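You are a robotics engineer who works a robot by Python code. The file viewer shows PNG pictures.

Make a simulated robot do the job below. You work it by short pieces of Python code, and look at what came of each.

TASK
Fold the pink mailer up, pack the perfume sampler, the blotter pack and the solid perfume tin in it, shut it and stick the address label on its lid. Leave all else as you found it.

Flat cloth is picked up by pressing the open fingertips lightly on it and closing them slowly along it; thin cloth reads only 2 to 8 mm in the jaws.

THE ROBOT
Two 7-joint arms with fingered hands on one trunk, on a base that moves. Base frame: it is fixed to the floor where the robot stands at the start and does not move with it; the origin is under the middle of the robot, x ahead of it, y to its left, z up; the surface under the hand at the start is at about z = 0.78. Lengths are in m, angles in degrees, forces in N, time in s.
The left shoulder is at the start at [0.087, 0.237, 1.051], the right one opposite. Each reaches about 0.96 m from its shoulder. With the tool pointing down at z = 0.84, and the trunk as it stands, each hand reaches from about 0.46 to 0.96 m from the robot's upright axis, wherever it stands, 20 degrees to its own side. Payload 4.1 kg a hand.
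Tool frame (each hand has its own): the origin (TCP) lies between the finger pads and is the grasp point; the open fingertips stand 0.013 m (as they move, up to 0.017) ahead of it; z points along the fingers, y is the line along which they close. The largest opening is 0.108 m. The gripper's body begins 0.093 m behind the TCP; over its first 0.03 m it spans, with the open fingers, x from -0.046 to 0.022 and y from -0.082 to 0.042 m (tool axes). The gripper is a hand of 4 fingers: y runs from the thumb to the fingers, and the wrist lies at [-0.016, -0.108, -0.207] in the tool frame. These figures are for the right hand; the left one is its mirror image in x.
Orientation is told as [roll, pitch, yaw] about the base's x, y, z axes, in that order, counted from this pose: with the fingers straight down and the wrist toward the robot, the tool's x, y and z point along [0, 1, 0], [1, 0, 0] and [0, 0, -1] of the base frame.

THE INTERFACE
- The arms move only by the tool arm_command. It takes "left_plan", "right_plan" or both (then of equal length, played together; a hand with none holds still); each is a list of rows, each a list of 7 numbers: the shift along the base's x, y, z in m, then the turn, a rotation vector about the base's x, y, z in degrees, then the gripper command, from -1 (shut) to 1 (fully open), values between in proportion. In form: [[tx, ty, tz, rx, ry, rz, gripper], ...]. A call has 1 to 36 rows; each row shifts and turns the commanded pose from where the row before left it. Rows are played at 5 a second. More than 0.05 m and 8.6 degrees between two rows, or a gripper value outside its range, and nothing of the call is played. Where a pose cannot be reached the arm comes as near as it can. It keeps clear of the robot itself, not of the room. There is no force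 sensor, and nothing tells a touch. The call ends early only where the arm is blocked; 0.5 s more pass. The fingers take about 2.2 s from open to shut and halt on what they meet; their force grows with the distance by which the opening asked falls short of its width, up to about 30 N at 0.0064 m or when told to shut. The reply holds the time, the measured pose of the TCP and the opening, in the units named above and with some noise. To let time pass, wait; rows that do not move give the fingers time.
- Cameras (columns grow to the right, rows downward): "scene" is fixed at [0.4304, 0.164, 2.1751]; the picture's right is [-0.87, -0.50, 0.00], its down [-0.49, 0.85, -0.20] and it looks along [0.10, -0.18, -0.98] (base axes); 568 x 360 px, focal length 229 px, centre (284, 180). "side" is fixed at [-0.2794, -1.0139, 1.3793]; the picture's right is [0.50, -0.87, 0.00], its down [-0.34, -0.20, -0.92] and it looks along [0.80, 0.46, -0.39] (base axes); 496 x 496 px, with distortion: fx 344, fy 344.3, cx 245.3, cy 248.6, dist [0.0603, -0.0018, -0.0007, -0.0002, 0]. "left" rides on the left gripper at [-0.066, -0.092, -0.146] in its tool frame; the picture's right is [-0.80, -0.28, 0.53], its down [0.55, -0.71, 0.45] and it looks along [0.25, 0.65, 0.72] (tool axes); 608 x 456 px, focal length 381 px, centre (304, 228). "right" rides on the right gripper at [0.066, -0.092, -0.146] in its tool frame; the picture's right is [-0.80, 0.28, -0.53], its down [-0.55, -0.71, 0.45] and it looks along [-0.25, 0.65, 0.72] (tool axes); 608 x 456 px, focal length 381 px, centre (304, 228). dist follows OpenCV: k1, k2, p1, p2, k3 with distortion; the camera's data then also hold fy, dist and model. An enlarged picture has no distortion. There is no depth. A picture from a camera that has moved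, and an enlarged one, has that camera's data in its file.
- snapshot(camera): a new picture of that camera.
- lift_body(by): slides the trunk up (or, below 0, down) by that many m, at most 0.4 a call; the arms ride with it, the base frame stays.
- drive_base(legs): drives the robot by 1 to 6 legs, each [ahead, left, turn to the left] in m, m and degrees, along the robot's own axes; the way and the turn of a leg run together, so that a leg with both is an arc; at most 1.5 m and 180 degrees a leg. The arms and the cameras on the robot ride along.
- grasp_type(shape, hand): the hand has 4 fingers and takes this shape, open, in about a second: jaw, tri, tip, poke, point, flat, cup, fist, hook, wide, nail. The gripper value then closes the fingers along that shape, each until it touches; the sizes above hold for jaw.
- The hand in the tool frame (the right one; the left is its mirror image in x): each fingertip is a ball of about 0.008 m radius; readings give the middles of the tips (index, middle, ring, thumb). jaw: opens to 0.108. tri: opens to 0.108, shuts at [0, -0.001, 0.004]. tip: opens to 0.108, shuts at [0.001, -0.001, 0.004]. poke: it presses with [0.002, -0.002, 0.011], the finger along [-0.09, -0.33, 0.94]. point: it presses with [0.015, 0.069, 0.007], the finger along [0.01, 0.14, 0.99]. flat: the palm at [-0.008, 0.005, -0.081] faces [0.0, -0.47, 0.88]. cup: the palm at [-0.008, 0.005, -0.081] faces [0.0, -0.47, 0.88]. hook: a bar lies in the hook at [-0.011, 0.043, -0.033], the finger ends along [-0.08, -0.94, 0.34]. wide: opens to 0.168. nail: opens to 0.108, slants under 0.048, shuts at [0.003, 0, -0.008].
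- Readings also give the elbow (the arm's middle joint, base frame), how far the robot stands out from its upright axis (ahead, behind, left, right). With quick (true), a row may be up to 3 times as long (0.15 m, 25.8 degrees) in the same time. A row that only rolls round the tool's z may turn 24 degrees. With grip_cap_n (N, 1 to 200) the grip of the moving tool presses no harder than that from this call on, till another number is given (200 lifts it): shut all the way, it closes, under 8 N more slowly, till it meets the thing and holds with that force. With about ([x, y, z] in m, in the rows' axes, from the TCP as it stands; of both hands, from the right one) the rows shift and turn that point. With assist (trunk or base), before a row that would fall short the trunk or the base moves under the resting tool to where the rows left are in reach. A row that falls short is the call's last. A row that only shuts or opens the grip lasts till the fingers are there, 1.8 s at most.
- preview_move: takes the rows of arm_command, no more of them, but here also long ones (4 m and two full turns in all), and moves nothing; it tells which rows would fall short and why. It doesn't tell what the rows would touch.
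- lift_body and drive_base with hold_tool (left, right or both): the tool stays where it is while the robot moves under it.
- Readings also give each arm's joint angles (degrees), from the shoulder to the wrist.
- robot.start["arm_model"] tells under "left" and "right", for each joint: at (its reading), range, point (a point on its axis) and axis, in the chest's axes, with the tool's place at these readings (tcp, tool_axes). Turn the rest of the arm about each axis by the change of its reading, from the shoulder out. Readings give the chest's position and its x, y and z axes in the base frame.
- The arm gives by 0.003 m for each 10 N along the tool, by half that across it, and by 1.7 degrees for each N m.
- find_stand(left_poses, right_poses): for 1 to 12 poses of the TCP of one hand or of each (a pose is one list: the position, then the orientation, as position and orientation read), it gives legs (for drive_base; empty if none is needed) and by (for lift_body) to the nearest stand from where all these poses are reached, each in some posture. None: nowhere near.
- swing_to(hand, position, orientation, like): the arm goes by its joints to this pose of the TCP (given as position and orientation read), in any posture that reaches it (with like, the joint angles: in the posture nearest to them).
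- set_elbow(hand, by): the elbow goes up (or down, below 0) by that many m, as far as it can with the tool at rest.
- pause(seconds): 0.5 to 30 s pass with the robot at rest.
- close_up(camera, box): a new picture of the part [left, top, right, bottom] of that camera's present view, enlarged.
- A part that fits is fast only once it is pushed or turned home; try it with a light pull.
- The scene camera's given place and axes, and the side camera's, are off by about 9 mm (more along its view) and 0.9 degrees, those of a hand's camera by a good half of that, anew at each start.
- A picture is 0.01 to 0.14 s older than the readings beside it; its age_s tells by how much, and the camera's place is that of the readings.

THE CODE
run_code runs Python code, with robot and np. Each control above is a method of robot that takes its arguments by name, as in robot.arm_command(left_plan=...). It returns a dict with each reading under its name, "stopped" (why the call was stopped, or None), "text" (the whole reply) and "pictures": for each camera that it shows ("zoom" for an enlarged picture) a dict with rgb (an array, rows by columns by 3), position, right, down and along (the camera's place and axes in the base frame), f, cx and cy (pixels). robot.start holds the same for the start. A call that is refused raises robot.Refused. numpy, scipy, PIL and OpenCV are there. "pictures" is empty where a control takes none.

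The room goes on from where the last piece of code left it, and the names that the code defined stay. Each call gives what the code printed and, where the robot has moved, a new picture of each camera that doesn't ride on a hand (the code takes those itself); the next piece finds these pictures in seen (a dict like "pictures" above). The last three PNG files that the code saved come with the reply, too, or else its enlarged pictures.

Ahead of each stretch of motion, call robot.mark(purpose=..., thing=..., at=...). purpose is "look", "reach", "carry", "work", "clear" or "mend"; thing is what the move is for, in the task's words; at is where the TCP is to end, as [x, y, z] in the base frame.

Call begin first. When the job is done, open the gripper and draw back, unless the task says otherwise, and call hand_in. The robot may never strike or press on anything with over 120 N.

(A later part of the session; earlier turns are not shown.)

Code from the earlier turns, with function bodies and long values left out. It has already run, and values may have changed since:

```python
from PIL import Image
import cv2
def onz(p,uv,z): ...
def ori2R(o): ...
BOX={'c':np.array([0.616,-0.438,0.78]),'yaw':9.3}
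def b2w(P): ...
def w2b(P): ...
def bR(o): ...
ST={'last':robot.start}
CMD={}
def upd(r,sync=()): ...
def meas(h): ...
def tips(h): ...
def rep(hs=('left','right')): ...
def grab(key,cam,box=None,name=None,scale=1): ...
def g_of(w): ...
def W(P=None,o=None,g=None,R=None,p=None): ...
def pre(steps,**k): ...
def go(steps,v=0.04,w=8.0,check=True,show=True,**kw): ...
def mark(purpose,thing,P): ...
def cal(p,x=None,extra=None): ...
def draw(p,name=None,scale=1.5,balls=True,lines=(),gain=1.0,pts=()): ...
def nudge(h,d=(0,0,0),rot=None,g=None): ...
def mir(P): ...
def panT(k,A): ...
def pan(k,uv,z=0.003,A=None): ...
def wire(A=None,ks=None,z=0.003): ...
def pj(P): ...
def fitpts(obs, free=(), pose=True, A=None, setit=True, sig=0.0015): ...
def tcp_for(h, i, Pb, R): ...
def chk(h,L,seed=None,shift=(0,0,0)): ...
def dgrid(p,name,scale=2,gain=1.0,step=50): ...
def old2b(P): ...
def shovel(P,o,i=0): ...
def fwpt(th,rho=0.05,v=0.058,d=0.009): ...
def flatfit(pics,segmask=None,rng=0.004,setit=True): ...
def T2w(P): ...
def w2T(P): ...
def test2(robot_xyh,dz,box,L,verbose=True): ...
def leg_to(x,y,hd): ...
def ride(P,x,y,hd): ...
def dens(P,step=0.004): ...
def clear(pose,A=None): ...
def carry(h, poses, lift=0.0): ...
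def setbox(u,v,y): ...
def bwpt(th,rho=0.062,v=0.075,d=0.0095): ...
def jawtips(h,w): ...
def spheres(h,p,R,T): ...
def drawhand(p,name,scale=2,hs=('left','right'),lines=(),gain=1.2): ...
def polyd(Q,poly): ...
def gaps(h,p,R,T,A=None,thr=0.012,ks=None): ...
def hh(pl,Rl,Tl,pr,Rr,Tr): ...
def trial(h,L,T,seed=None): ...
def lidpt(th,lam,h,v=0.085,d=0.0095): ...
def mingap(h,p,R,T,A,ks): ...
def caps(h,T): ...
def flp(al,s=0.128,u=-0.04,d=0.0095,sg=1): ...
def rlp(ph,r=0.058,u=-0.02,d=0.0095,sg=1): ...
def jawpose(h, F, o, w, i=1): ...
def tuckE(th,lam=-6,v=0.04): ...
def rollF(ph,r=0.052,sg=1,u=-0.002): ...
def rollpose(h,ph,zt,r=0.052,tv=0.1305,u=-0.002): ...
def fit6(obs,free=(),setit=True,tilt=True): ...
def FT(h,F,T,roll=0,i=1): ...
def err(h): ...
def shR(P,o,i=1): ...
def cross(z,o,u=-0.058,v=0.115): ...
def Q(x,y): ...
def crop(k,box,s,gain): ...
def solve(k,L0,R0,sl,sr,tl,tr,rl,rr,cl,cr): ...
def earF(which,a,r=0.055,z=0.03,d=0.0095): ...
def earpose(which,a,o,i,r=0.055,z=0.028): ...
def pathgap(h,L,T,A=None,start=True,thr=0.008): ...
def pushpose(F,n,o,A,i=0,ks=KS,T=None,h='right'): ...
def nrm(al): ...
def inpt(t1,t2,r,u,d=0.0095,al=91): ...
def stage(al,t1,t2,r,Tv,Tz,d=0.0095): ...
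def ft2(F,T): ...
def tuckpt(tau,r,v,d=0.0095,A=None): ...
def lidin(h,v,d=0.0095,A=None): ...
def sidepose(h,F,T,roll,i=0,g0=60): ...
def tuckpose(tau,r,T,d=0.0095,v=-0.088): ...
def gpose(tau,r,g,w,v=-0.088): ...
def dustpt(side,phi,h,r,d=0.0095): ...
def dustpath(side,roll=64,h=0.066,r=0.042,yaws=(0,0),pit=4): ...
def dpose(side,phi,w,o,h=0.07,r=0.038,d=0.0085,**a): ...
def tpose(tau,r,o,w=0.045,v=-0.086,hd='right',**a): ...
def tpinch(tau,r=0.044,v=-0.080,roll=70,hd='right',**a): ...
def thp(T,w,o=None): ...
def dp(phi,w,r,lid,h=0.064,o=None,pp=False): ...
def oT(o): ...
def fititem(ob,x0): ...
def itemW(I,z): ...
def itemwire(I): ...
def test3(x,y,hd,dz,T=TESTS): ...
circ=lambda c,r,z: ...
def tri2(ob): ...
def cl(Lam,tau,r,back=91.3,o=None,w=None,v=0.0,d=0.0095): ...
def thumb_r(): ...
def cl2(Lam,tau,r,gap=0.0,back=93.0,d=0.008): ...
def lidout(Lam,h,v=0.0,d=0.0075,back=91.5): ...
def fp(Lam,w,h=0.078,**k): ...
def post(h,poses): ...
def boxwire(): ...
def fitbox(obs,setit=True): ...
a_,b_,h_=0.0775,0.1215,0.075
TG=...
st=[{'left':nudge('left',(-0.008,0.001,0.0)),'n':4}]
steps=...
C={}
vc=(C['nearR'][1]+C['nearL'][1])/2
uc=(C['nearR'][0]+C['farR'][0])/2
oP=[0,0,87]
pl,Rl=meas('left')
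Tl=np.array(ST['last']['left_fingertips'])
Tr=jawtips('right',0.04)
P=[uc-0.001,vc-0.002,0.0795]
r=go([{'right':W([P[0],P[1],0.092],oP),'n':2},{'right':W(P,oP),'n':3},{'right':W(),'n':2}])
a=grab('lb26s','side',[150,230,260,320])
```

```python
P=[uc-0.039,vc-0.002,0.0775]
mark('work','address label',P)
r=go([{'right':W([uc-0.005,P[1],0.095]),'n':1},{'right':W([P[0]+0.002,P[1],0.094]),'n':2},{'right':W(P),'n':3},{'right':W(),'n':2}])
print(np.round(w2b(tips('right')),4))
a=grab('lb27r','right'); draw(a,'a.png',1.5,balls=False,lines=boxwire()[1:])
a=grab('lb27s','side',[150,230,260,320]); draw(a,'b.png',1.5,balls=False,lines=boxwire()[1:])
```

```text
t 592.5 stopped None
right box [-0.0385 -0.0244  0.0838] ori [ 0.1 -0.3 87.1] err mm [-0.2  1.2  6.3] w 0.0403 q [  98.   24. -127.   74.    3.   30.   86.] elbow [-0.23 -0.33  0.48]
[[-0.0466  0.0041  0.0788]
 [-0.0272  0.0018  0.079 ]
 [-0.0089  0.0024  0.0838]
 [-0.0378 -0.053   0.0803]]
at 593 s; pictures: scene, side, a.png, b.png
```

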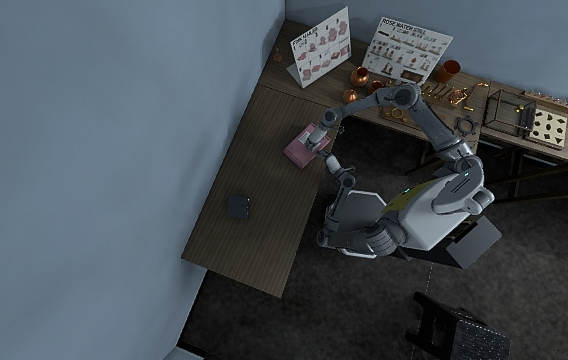

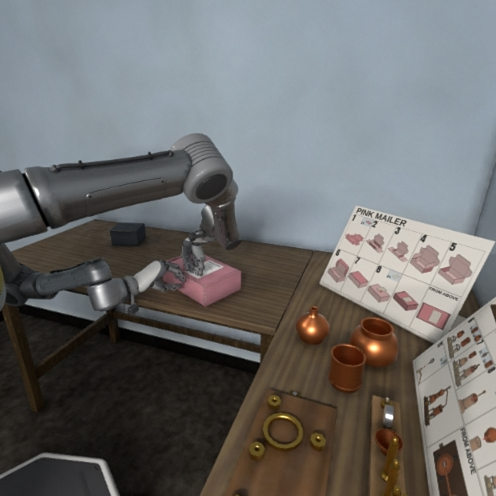

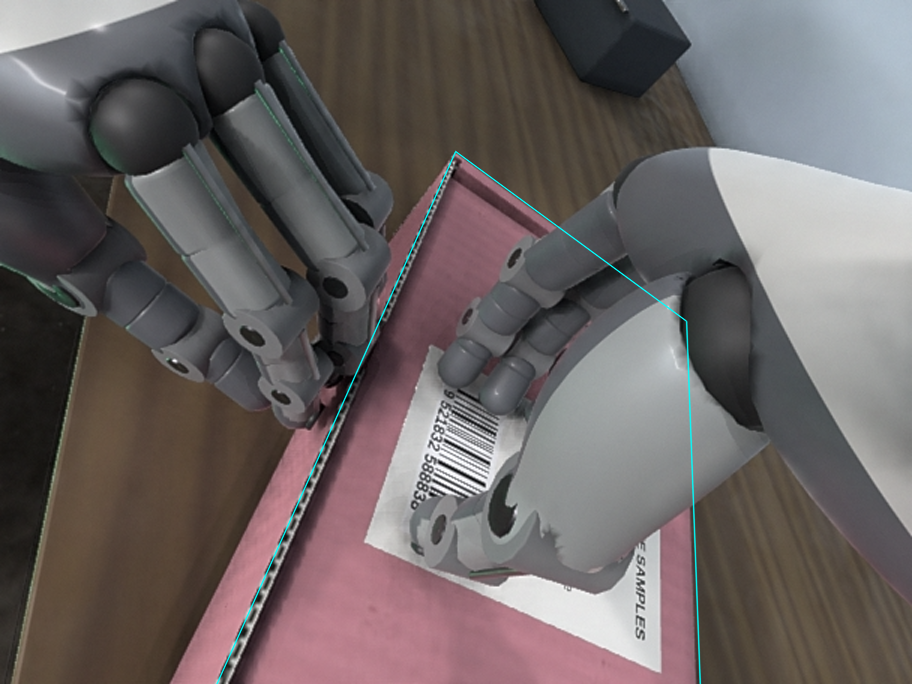

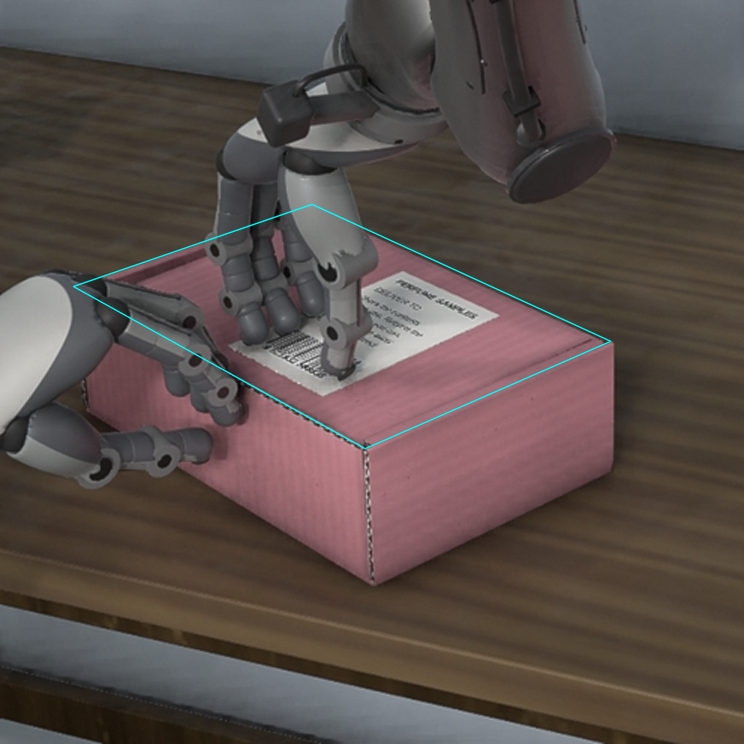

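```python
P=[uc+0.037,vc-0.002,0.0815]
mark('work','address label',P)
r=go([{'right':W([uc-0.034,P[1],0.096]),'n':1},{'right':W([P[0]-0.002,P[1],0.098]),'n':2},{'right':W(P),'n':3},{'right':W(),'n':2}])
print(np.round(w2b(tips('right')),4))
a=grab('lb28r','right'); draw(a,'a.png',1.5,balls=False,lines=boxwire()[1:])
a=grab('lb28s','side',[150,230,260,320]); draw(a,'b.png',1.5,balls=False,lines=boxwire()[1:])
stepsC=[{'right':W([0.034,-0.030,0.112],g=g_of(0.05)),'left':W([-0.108,-0.012,0.066],[0,-52,-4],g=g_of(0.02)),'n':2},
        {'right':W([0.010,-0.10,0.17],[0,-4,70],g=g_of(0.085)),'left':W([-0.118,0.07,0.125],[0,-46,-20],g=g_of(0.07))},
        {'right':W([-0.04,-0.20,0.24],[4,-10,45],g=1.0),'left':W([-0.10,0.24,0.22],[0,-35,-35],g=1.0)}]
post('left',[(s['left']['p'],s['left']['R']) for s in stepsC]); post('right',[(s['right']['p'],s['right'].get('R',CMD['right']['R'])) for s in stepsC]); pre(stepsC)
```

```text
t 594.6 stopped None
right box [ 0.0358 -0.0228  0.0852] ori [ 0.1 -0.3 87.1] err mm [-1.9  2.8  3.7] w 0.04 q [  93.   15. -129.   47.    5.   47.   86.] elbow [-0.23 -0.28  0.43]
[[ 0.0287  0.0053  0.08  ]
 [ 0.0477  0.0036  0.0814]
 [ 0.0654  0.0041  0.0852]
 [ 0.0365 -0.0513  0.0817]]
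left [  10.   26.  -47.  128.  128.   68. -115.] e 0.000 0.0 margin 16 elbow [0.214 0.102 0.848] wrist [ 0.25  -0.236  0.888]
left [ 41.  65. -71. 143. 153.  73. -87.] e 0.000 0.0 margin 1 elbow [0.38  0.21  1.079] wrist [ 0.299 -0.102  0.971]
left [  81.  106. -101.  137.  155.   20.  -61.] e 0.000 0.0 margin 7 elbow [0.265 0.316 1.309] wrist [0.413 0.085 1.107]
right [ 81.  18. -88.  39. -46.  59. 105.] e 0.000 0.0 margin 37 elbow [ 0.262 -0.581  1.148] wrist [ 0.578 -0.486  1.099]
right [ 86.  39. -94.  68. -45.  41. 126.] e 0.000 0.0 margin 46 elbow [ 0.203 -0.689  1.216] wrist [ 0.499 -0.55   1.149]
right [ 106.   60. -124.  100.  -14.   11.  123.] e 0.000 0.0 margin 23 elbow [ 0.099 -0.746  1.352] wrist [ 0.374 -0.622  1.204]
10 rows; every row is in reach
at 595 s; pictures: scene, side, a.png, b.png
```

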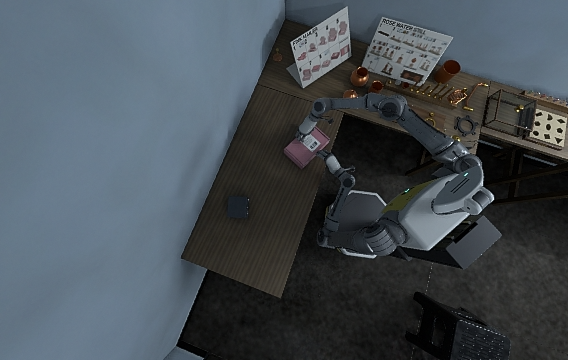

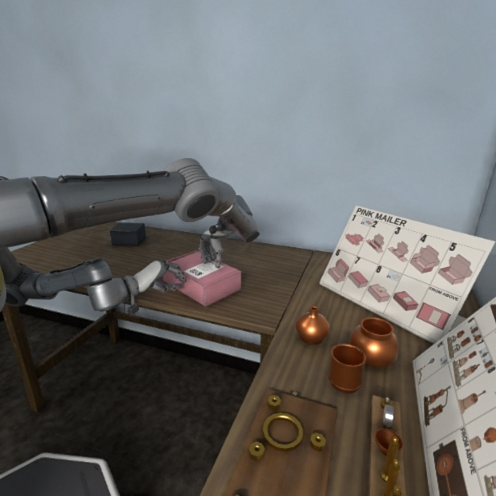

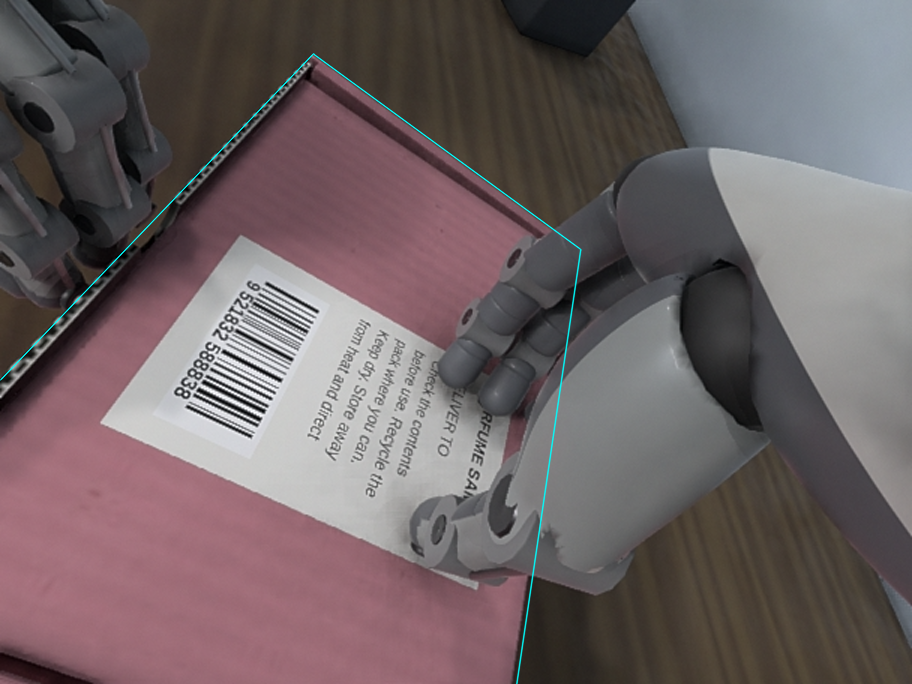

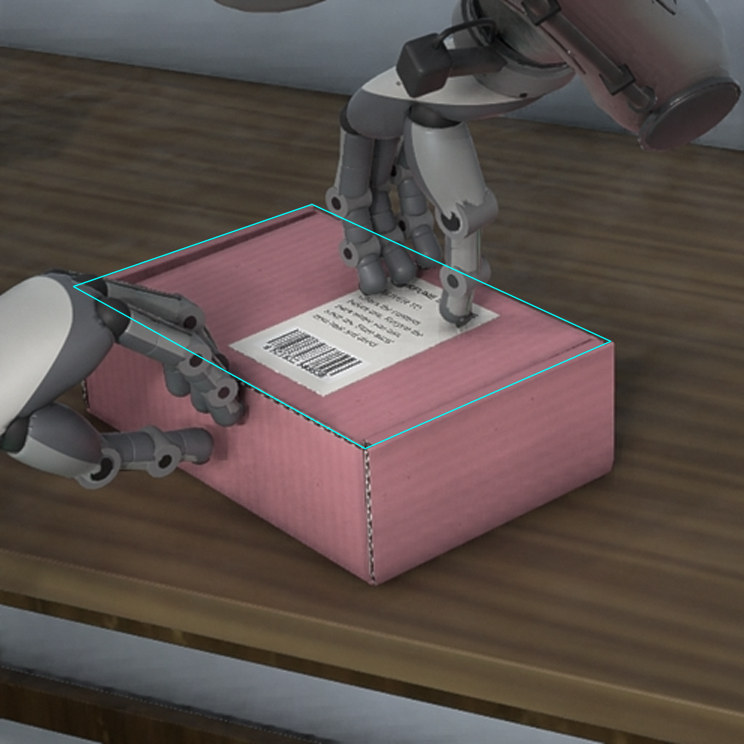

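```python
stepsC=[{'right':W([0.034,-0.030,0.112],g=g_of(0.05)),'left':W([-0.110,-0.012,0.066],[0,-53,-4],g=g_of(0.02)),'n':2},
        {'right':W([0.010,-0.10,0.17],[0,-4,72],g=g_of(0.085)),'left':W([-0.125,0.08,0.115],[0,-52,-4],g=g_of(0.07))},
        {'right':W([-0.04,-0.20,0.24],[4,-10,50],g=1.0),'left':W([-0.115,0.25,0.165],[0,-50,0],g=1.0)}]
post('left',[(s['left']['p'],s['left']['R']) for s in stepsC])
ok=pre(stepsC)
print(ok)
```

```text
left [   9.   26.  -47.  128.  126.   67. -114.] e 0.000 0.0 margin 16 elbow [0.208 0.103 0.846] wrist [ 0.248 -0.236  0.884]
left [  10.   44.  -43.  141.  138.   73. -111.] e 0.000 0.0 margin 3 elbow [0.246 0.198 0.909] wrist [ 0.257 -0.143  0.937]
left [  4.  77. -31. 143. 153.  70. -88.] e 0.032 3.6 margin 1 elbow [0.253 0.326 1.093] wrist [0.323 0.011 0.985]
10 rows; every row is in reach
True
at 595 s; pictures: scene, side
```

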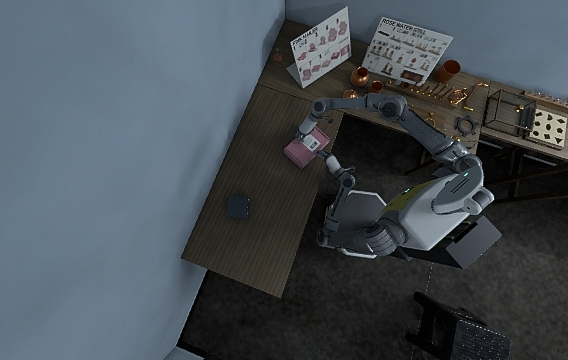

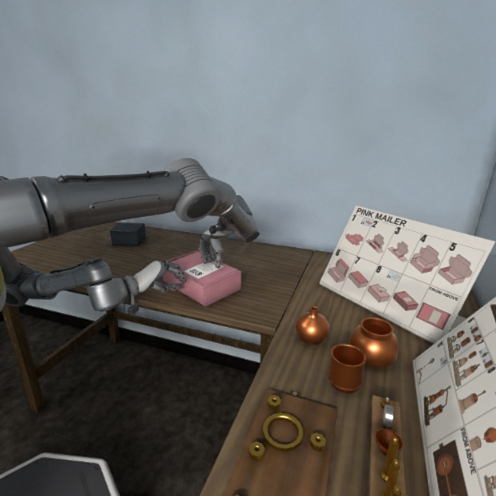

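```python
stepsC=[{'right':W([0.034,-0.030,0.112],g=g_of(0.05)),'left':W([-0.110,-0.012,0.066],[0,-53,-4],g=g_of(0.02)),'n':2},
        {'right':W([0.010,-0.10,0.17],[0,-4,72],g=g_of(0.085)),'left':W([-0.118,0.08,0.112],[0,-53,-14],g=g_of(0.07))},
        {'right':W([-0.04,-0.20,0.24],[4,-10,50],g=1.0),'left':W([-0.09,0.25,0.155],[0,-52,-32],g=1.0)}]
post('left',[(s['left']['p'],s['left']['R']) for s in stepsC])
if pre(stepsC):
    mark('clear','pink mailer',[-0.04,-0.20,0.24])
    go(stepsC)
    a=grab('fin_r','right'); draw(a,'a.png',1.5,balls=False)
    a=grab('fin_s','side',[150,235,255,320]); draw(a,'b.png',1.5,balls=False)
    a=grab('fin_c','scene',[276,115,342,181]); draw(a,'c.png',1.5,balls=False,gain=1.3,lines=boxwire()[1:])
```

```text
left [   9.   26.  -47.  128.  126.   67. -114.] e 0.000 0.0 margin 16 elbow [0.208 0.103 0.846] wrist [ 0.248 -0.236  0.884]
left [ 19.  56. -54. 140. 139.  68. -96.] e 0.000 0.0 margin 4 elbow [0.303 0.228 0.982] wrist [ 0.282 -0.109  0.93 ]
left [  9.  91. -44. 133. 114.  36. -43.] e 0.000 0.0 margin 11 elbow [0.258 0.338 1.181] wrist [0.401 0.102 0.976]
10 rows; every row is in reach
t 597.8 stopped None
left box [-0.0873  0.2499  0.1547] ori [ -0.1 -52.  -31.9] err mm [ 2.7 -0.1 -0.3] w 0.1048 q [-13.  75.  -8. 130. 133.  14. -67.] elbow [-0.54  0.57  0.31]
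right box [-0.0416 -0.1982  0.2413] ori [  4.  -10.   50.2] err mm [-1.6  1.8  1.3] w 0.1037 q [ 108.   60. -127.  102.    2.   13.  105.] elbow [-0.36 -0.51  0.58]
at 598 s; pictures: scene, side, a.png, b.png, c.png
```

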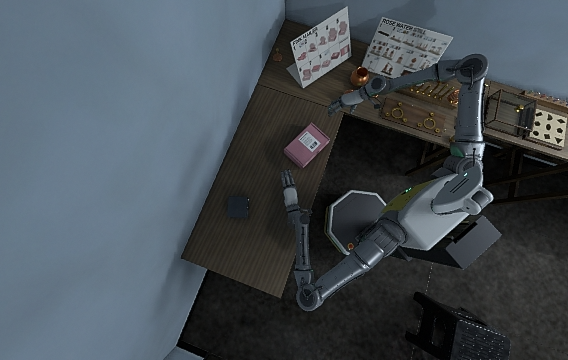

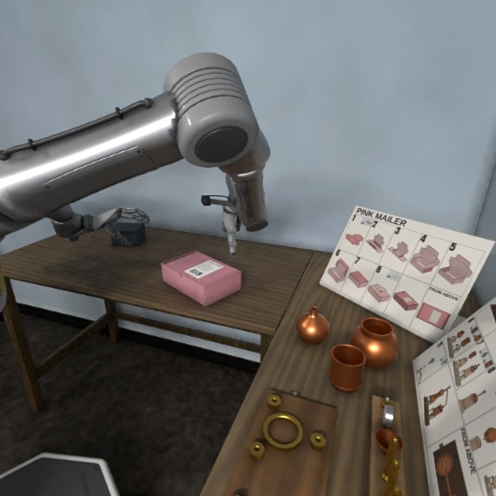

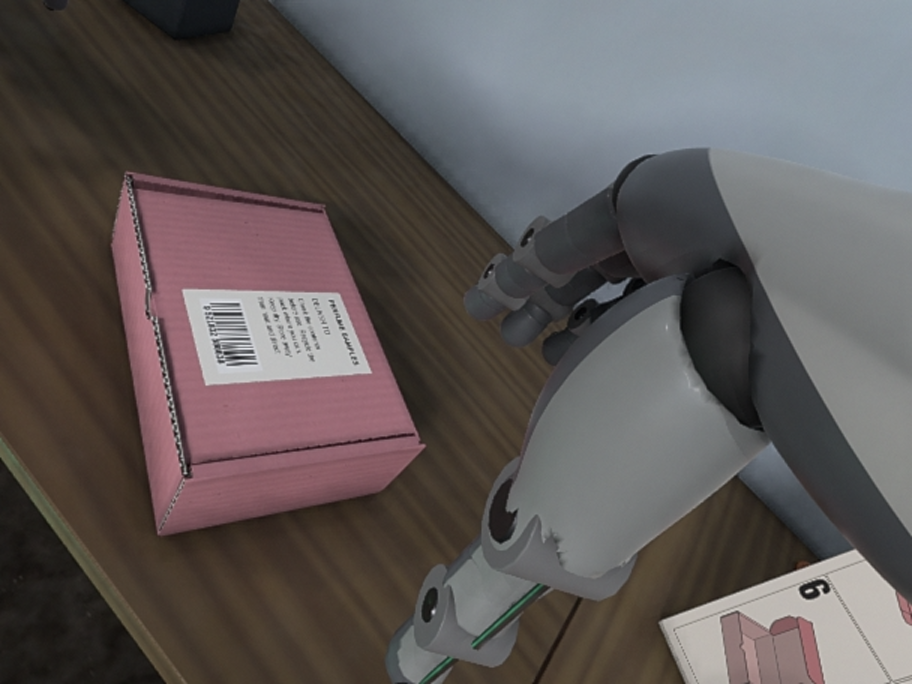

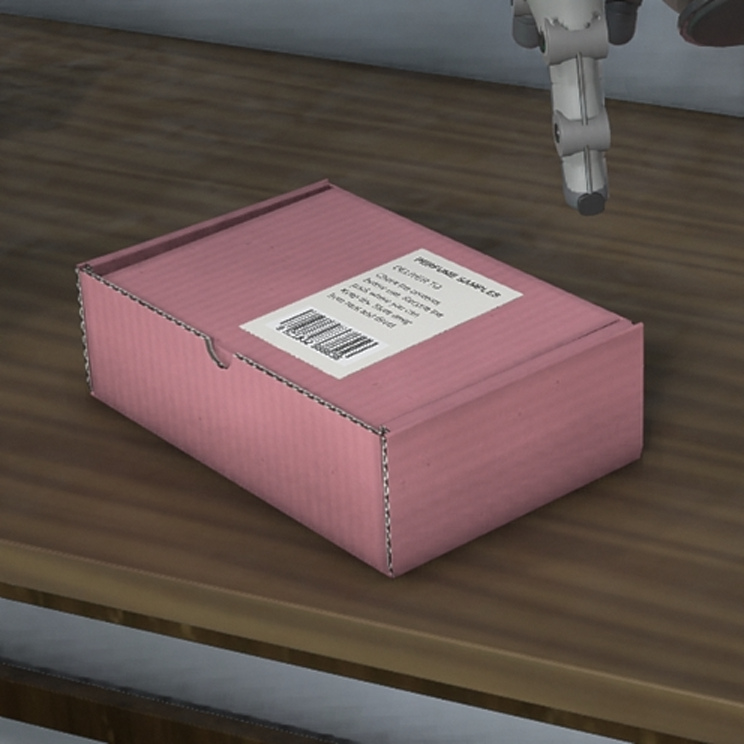

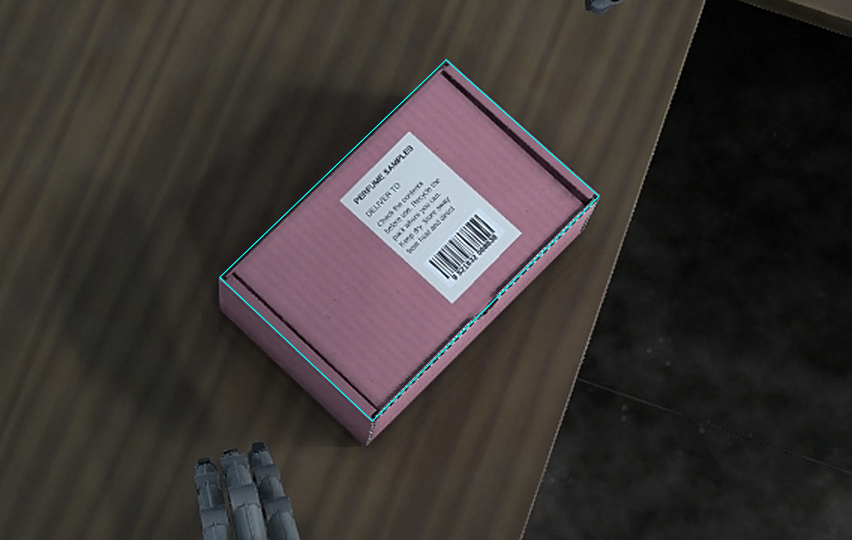

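```python
upd(robot.pause(seconds=2))
s0=robot.start['pictures']
n1=grab('end_scene','scene'); n2=grab('end_side','side')
A=np.vstack([np.asarray(s0['scene']['rgb']),np.asarray(n1['rgb'])]); Image.fromarray(cv2.resize(np.clip(A[:,150:]*1.3,0,255).astype(np.uint8),None,fx=2,fy=2,interpolation=cv2.INTER_CUBIC)).save('a.png')
A=np.hstack([np.asarray(s0['side']['rgb'])[180:],np.asarray(n2['rgb'])[180:]]); Image.fromarray(cv2.resize(A.astype(np.uint8),None,fx=1.6,fy=1.6,interpolation=cv2.INTER_CUBIC)).save('b.png')
a=grab('fin_r2','right',[50,90,310,370]); draw(a,'c.png',1.5,balls=False)
```

```text
at 600 s; pictures: scene, side, a.png, b.png, c.png
```

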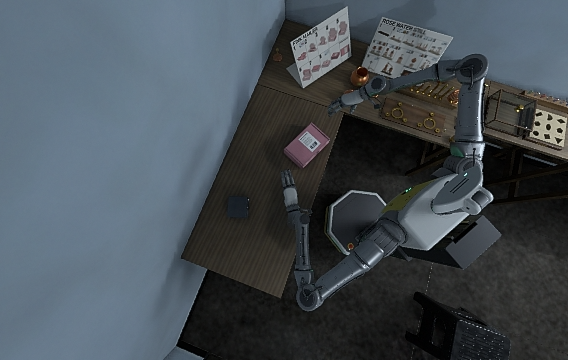

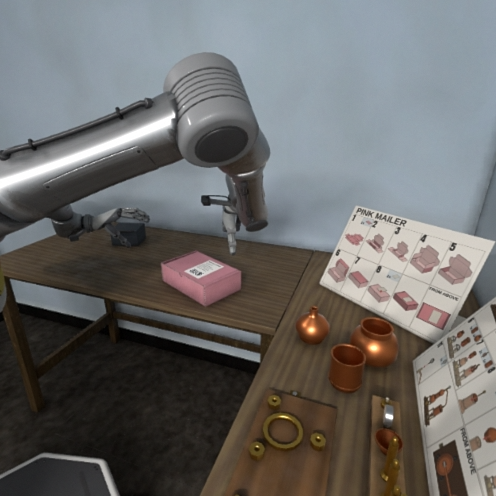

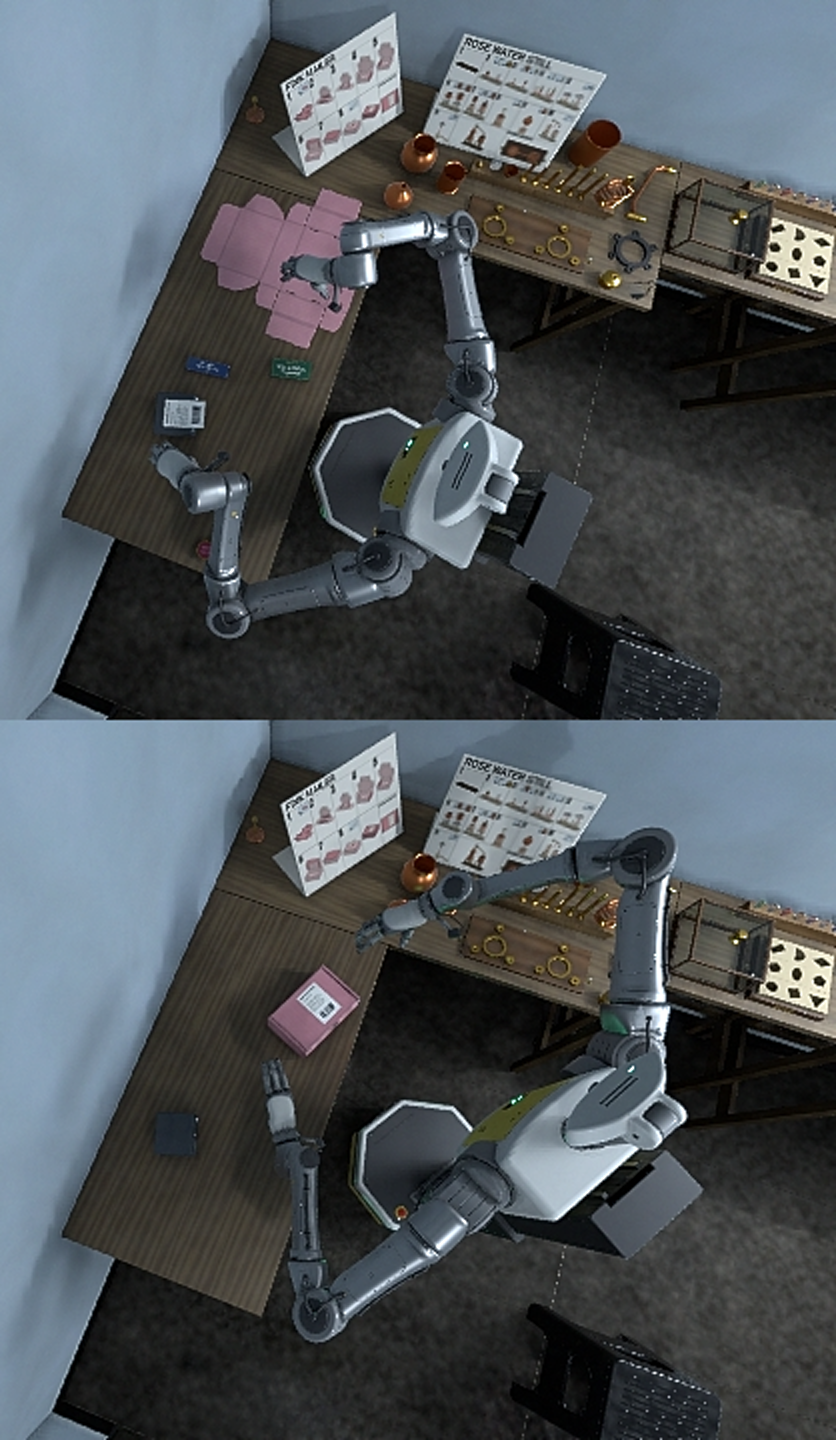

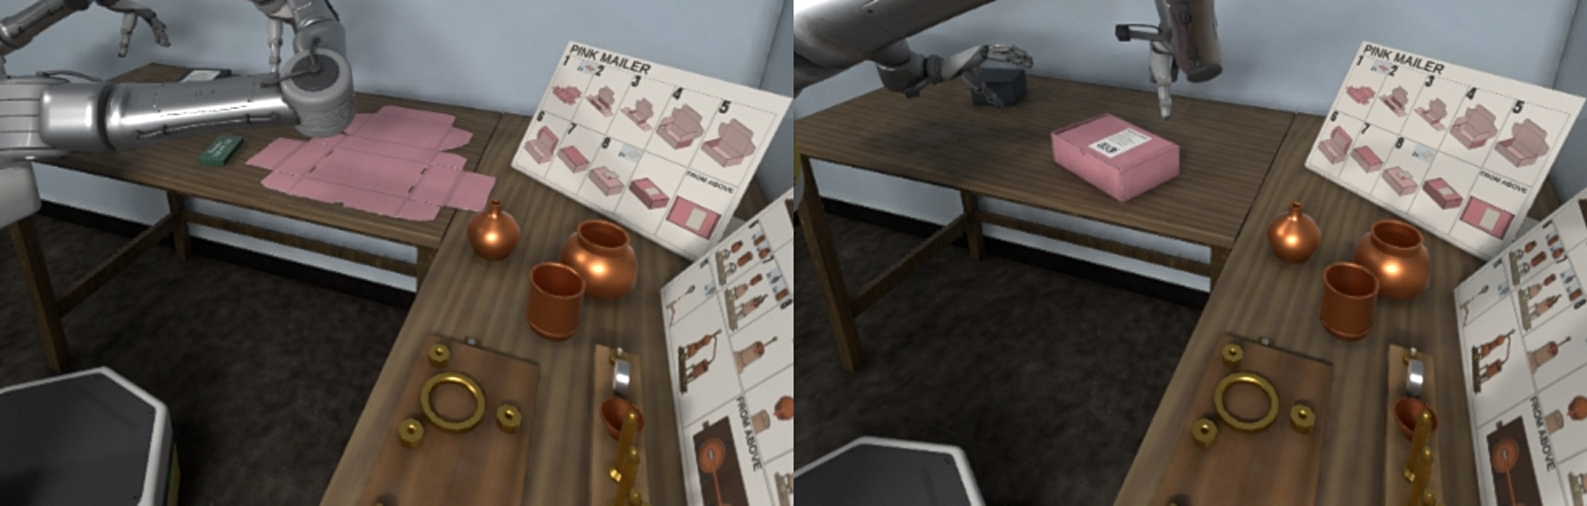

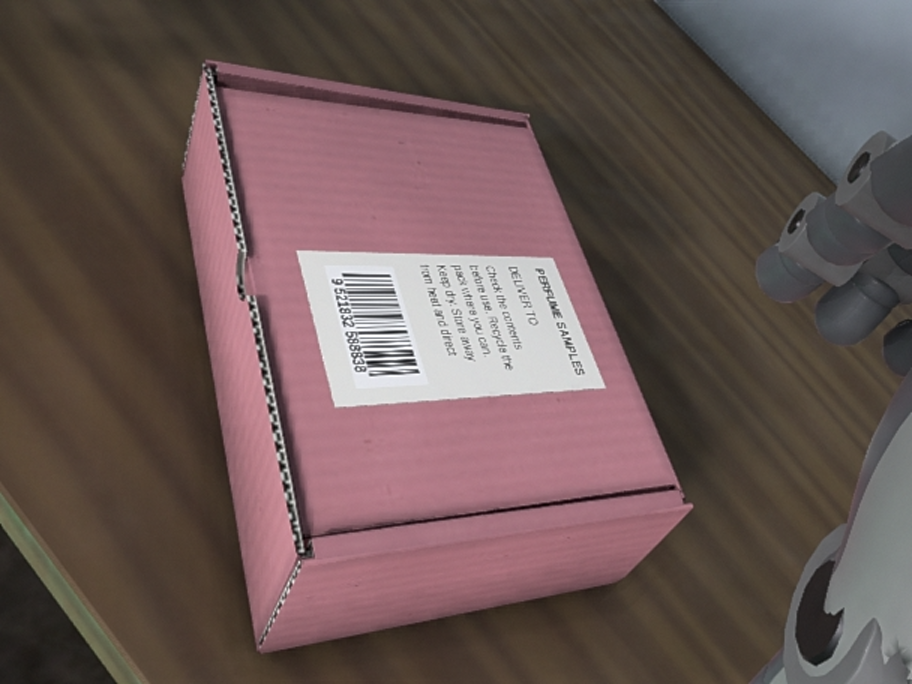

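```python
A0=np.asarray(s0['side']['rgb']).astype(np.float32).mean(2); A1=np.asarray(n2['rgb']).astype(np.float32).mean(2)
def shift(A0,A1,b,m=12):
    t=A0[b[1]:b[3],b[0]:b[2]]; s=A1[b[1]-m:b[3]+m,b[0]-m:b[2]+m]; r=cv2.matchTemplate(s,t,cv2.TM_CCOEFF_NORMED); j,i=np.unravel_index(r.argmax(),r.shape); return i-m,j-m,round(float(r.max()),2)
print('flask',shift(A0,A1,[292,315,324,342]),'mug',shift(A0,A1,[330,345,364,390]),'pot',shift(A0,A1,[355,318,398,360]))
pc=cal(n2); dx,dy,_=shift(A0,A1,[292,315,324,342]); print('flask moved m',np.linalg.norm(onz(pc,(308+dx,328+dy),0.815)-onz(pc,(308,328),0.815)))
B0=np.asarray(s0['scene']['rgb']); B1=np.asarray(n1['rgb'])
Image.fromarray(cv2.resize(np.clip(np.hstack([B0[185:228,218:262],B1[185:228,218:262]])*1.8,0,255).astype(np.uint8),None,fx=10,fy=10,interpolation=cv2.INTER_CUBIC)).save('a.png')
Image.fromarray(cv2.resize(np.hstack([np.asarray(s0['side']['rgb'])[290:360,275:345],np.asarray(n2['rgb'])[290:360,275:345]]).astype(np.uint8),None,fx=6,fy=6,interpolation=cv2.INTER_CUBIC)).save('b.png')
```

```text
flask (np.int64(4), np.int64(2), 0.93) mug (np.int64(0), np.int64(0), 0.92) pot (np.int64(0), np.int64(0), 0.96)
flask moved m 0.012870051504454708
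at 600 s; pictures: a.png, b.png
```

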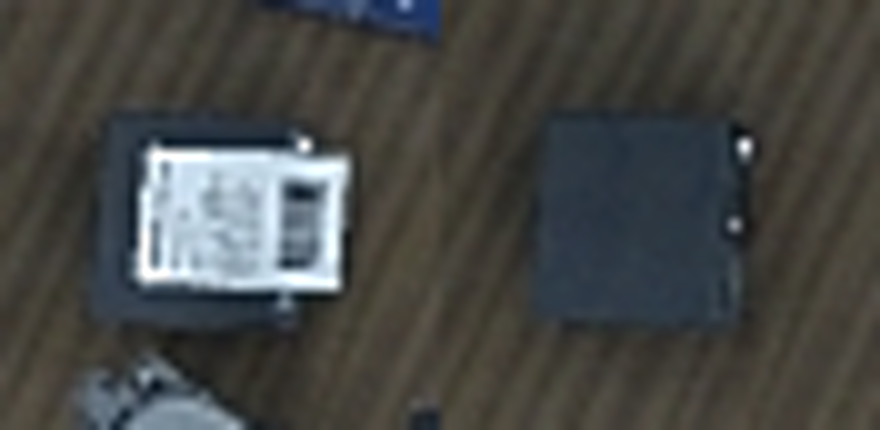

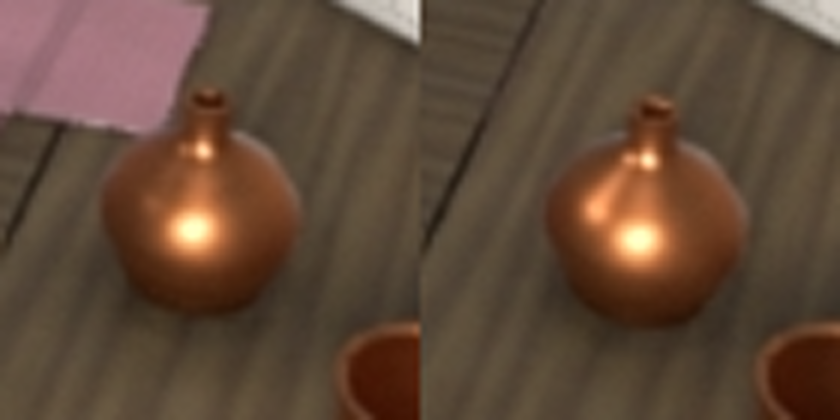

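Request:
hand_in()

```text
Handed in.
```

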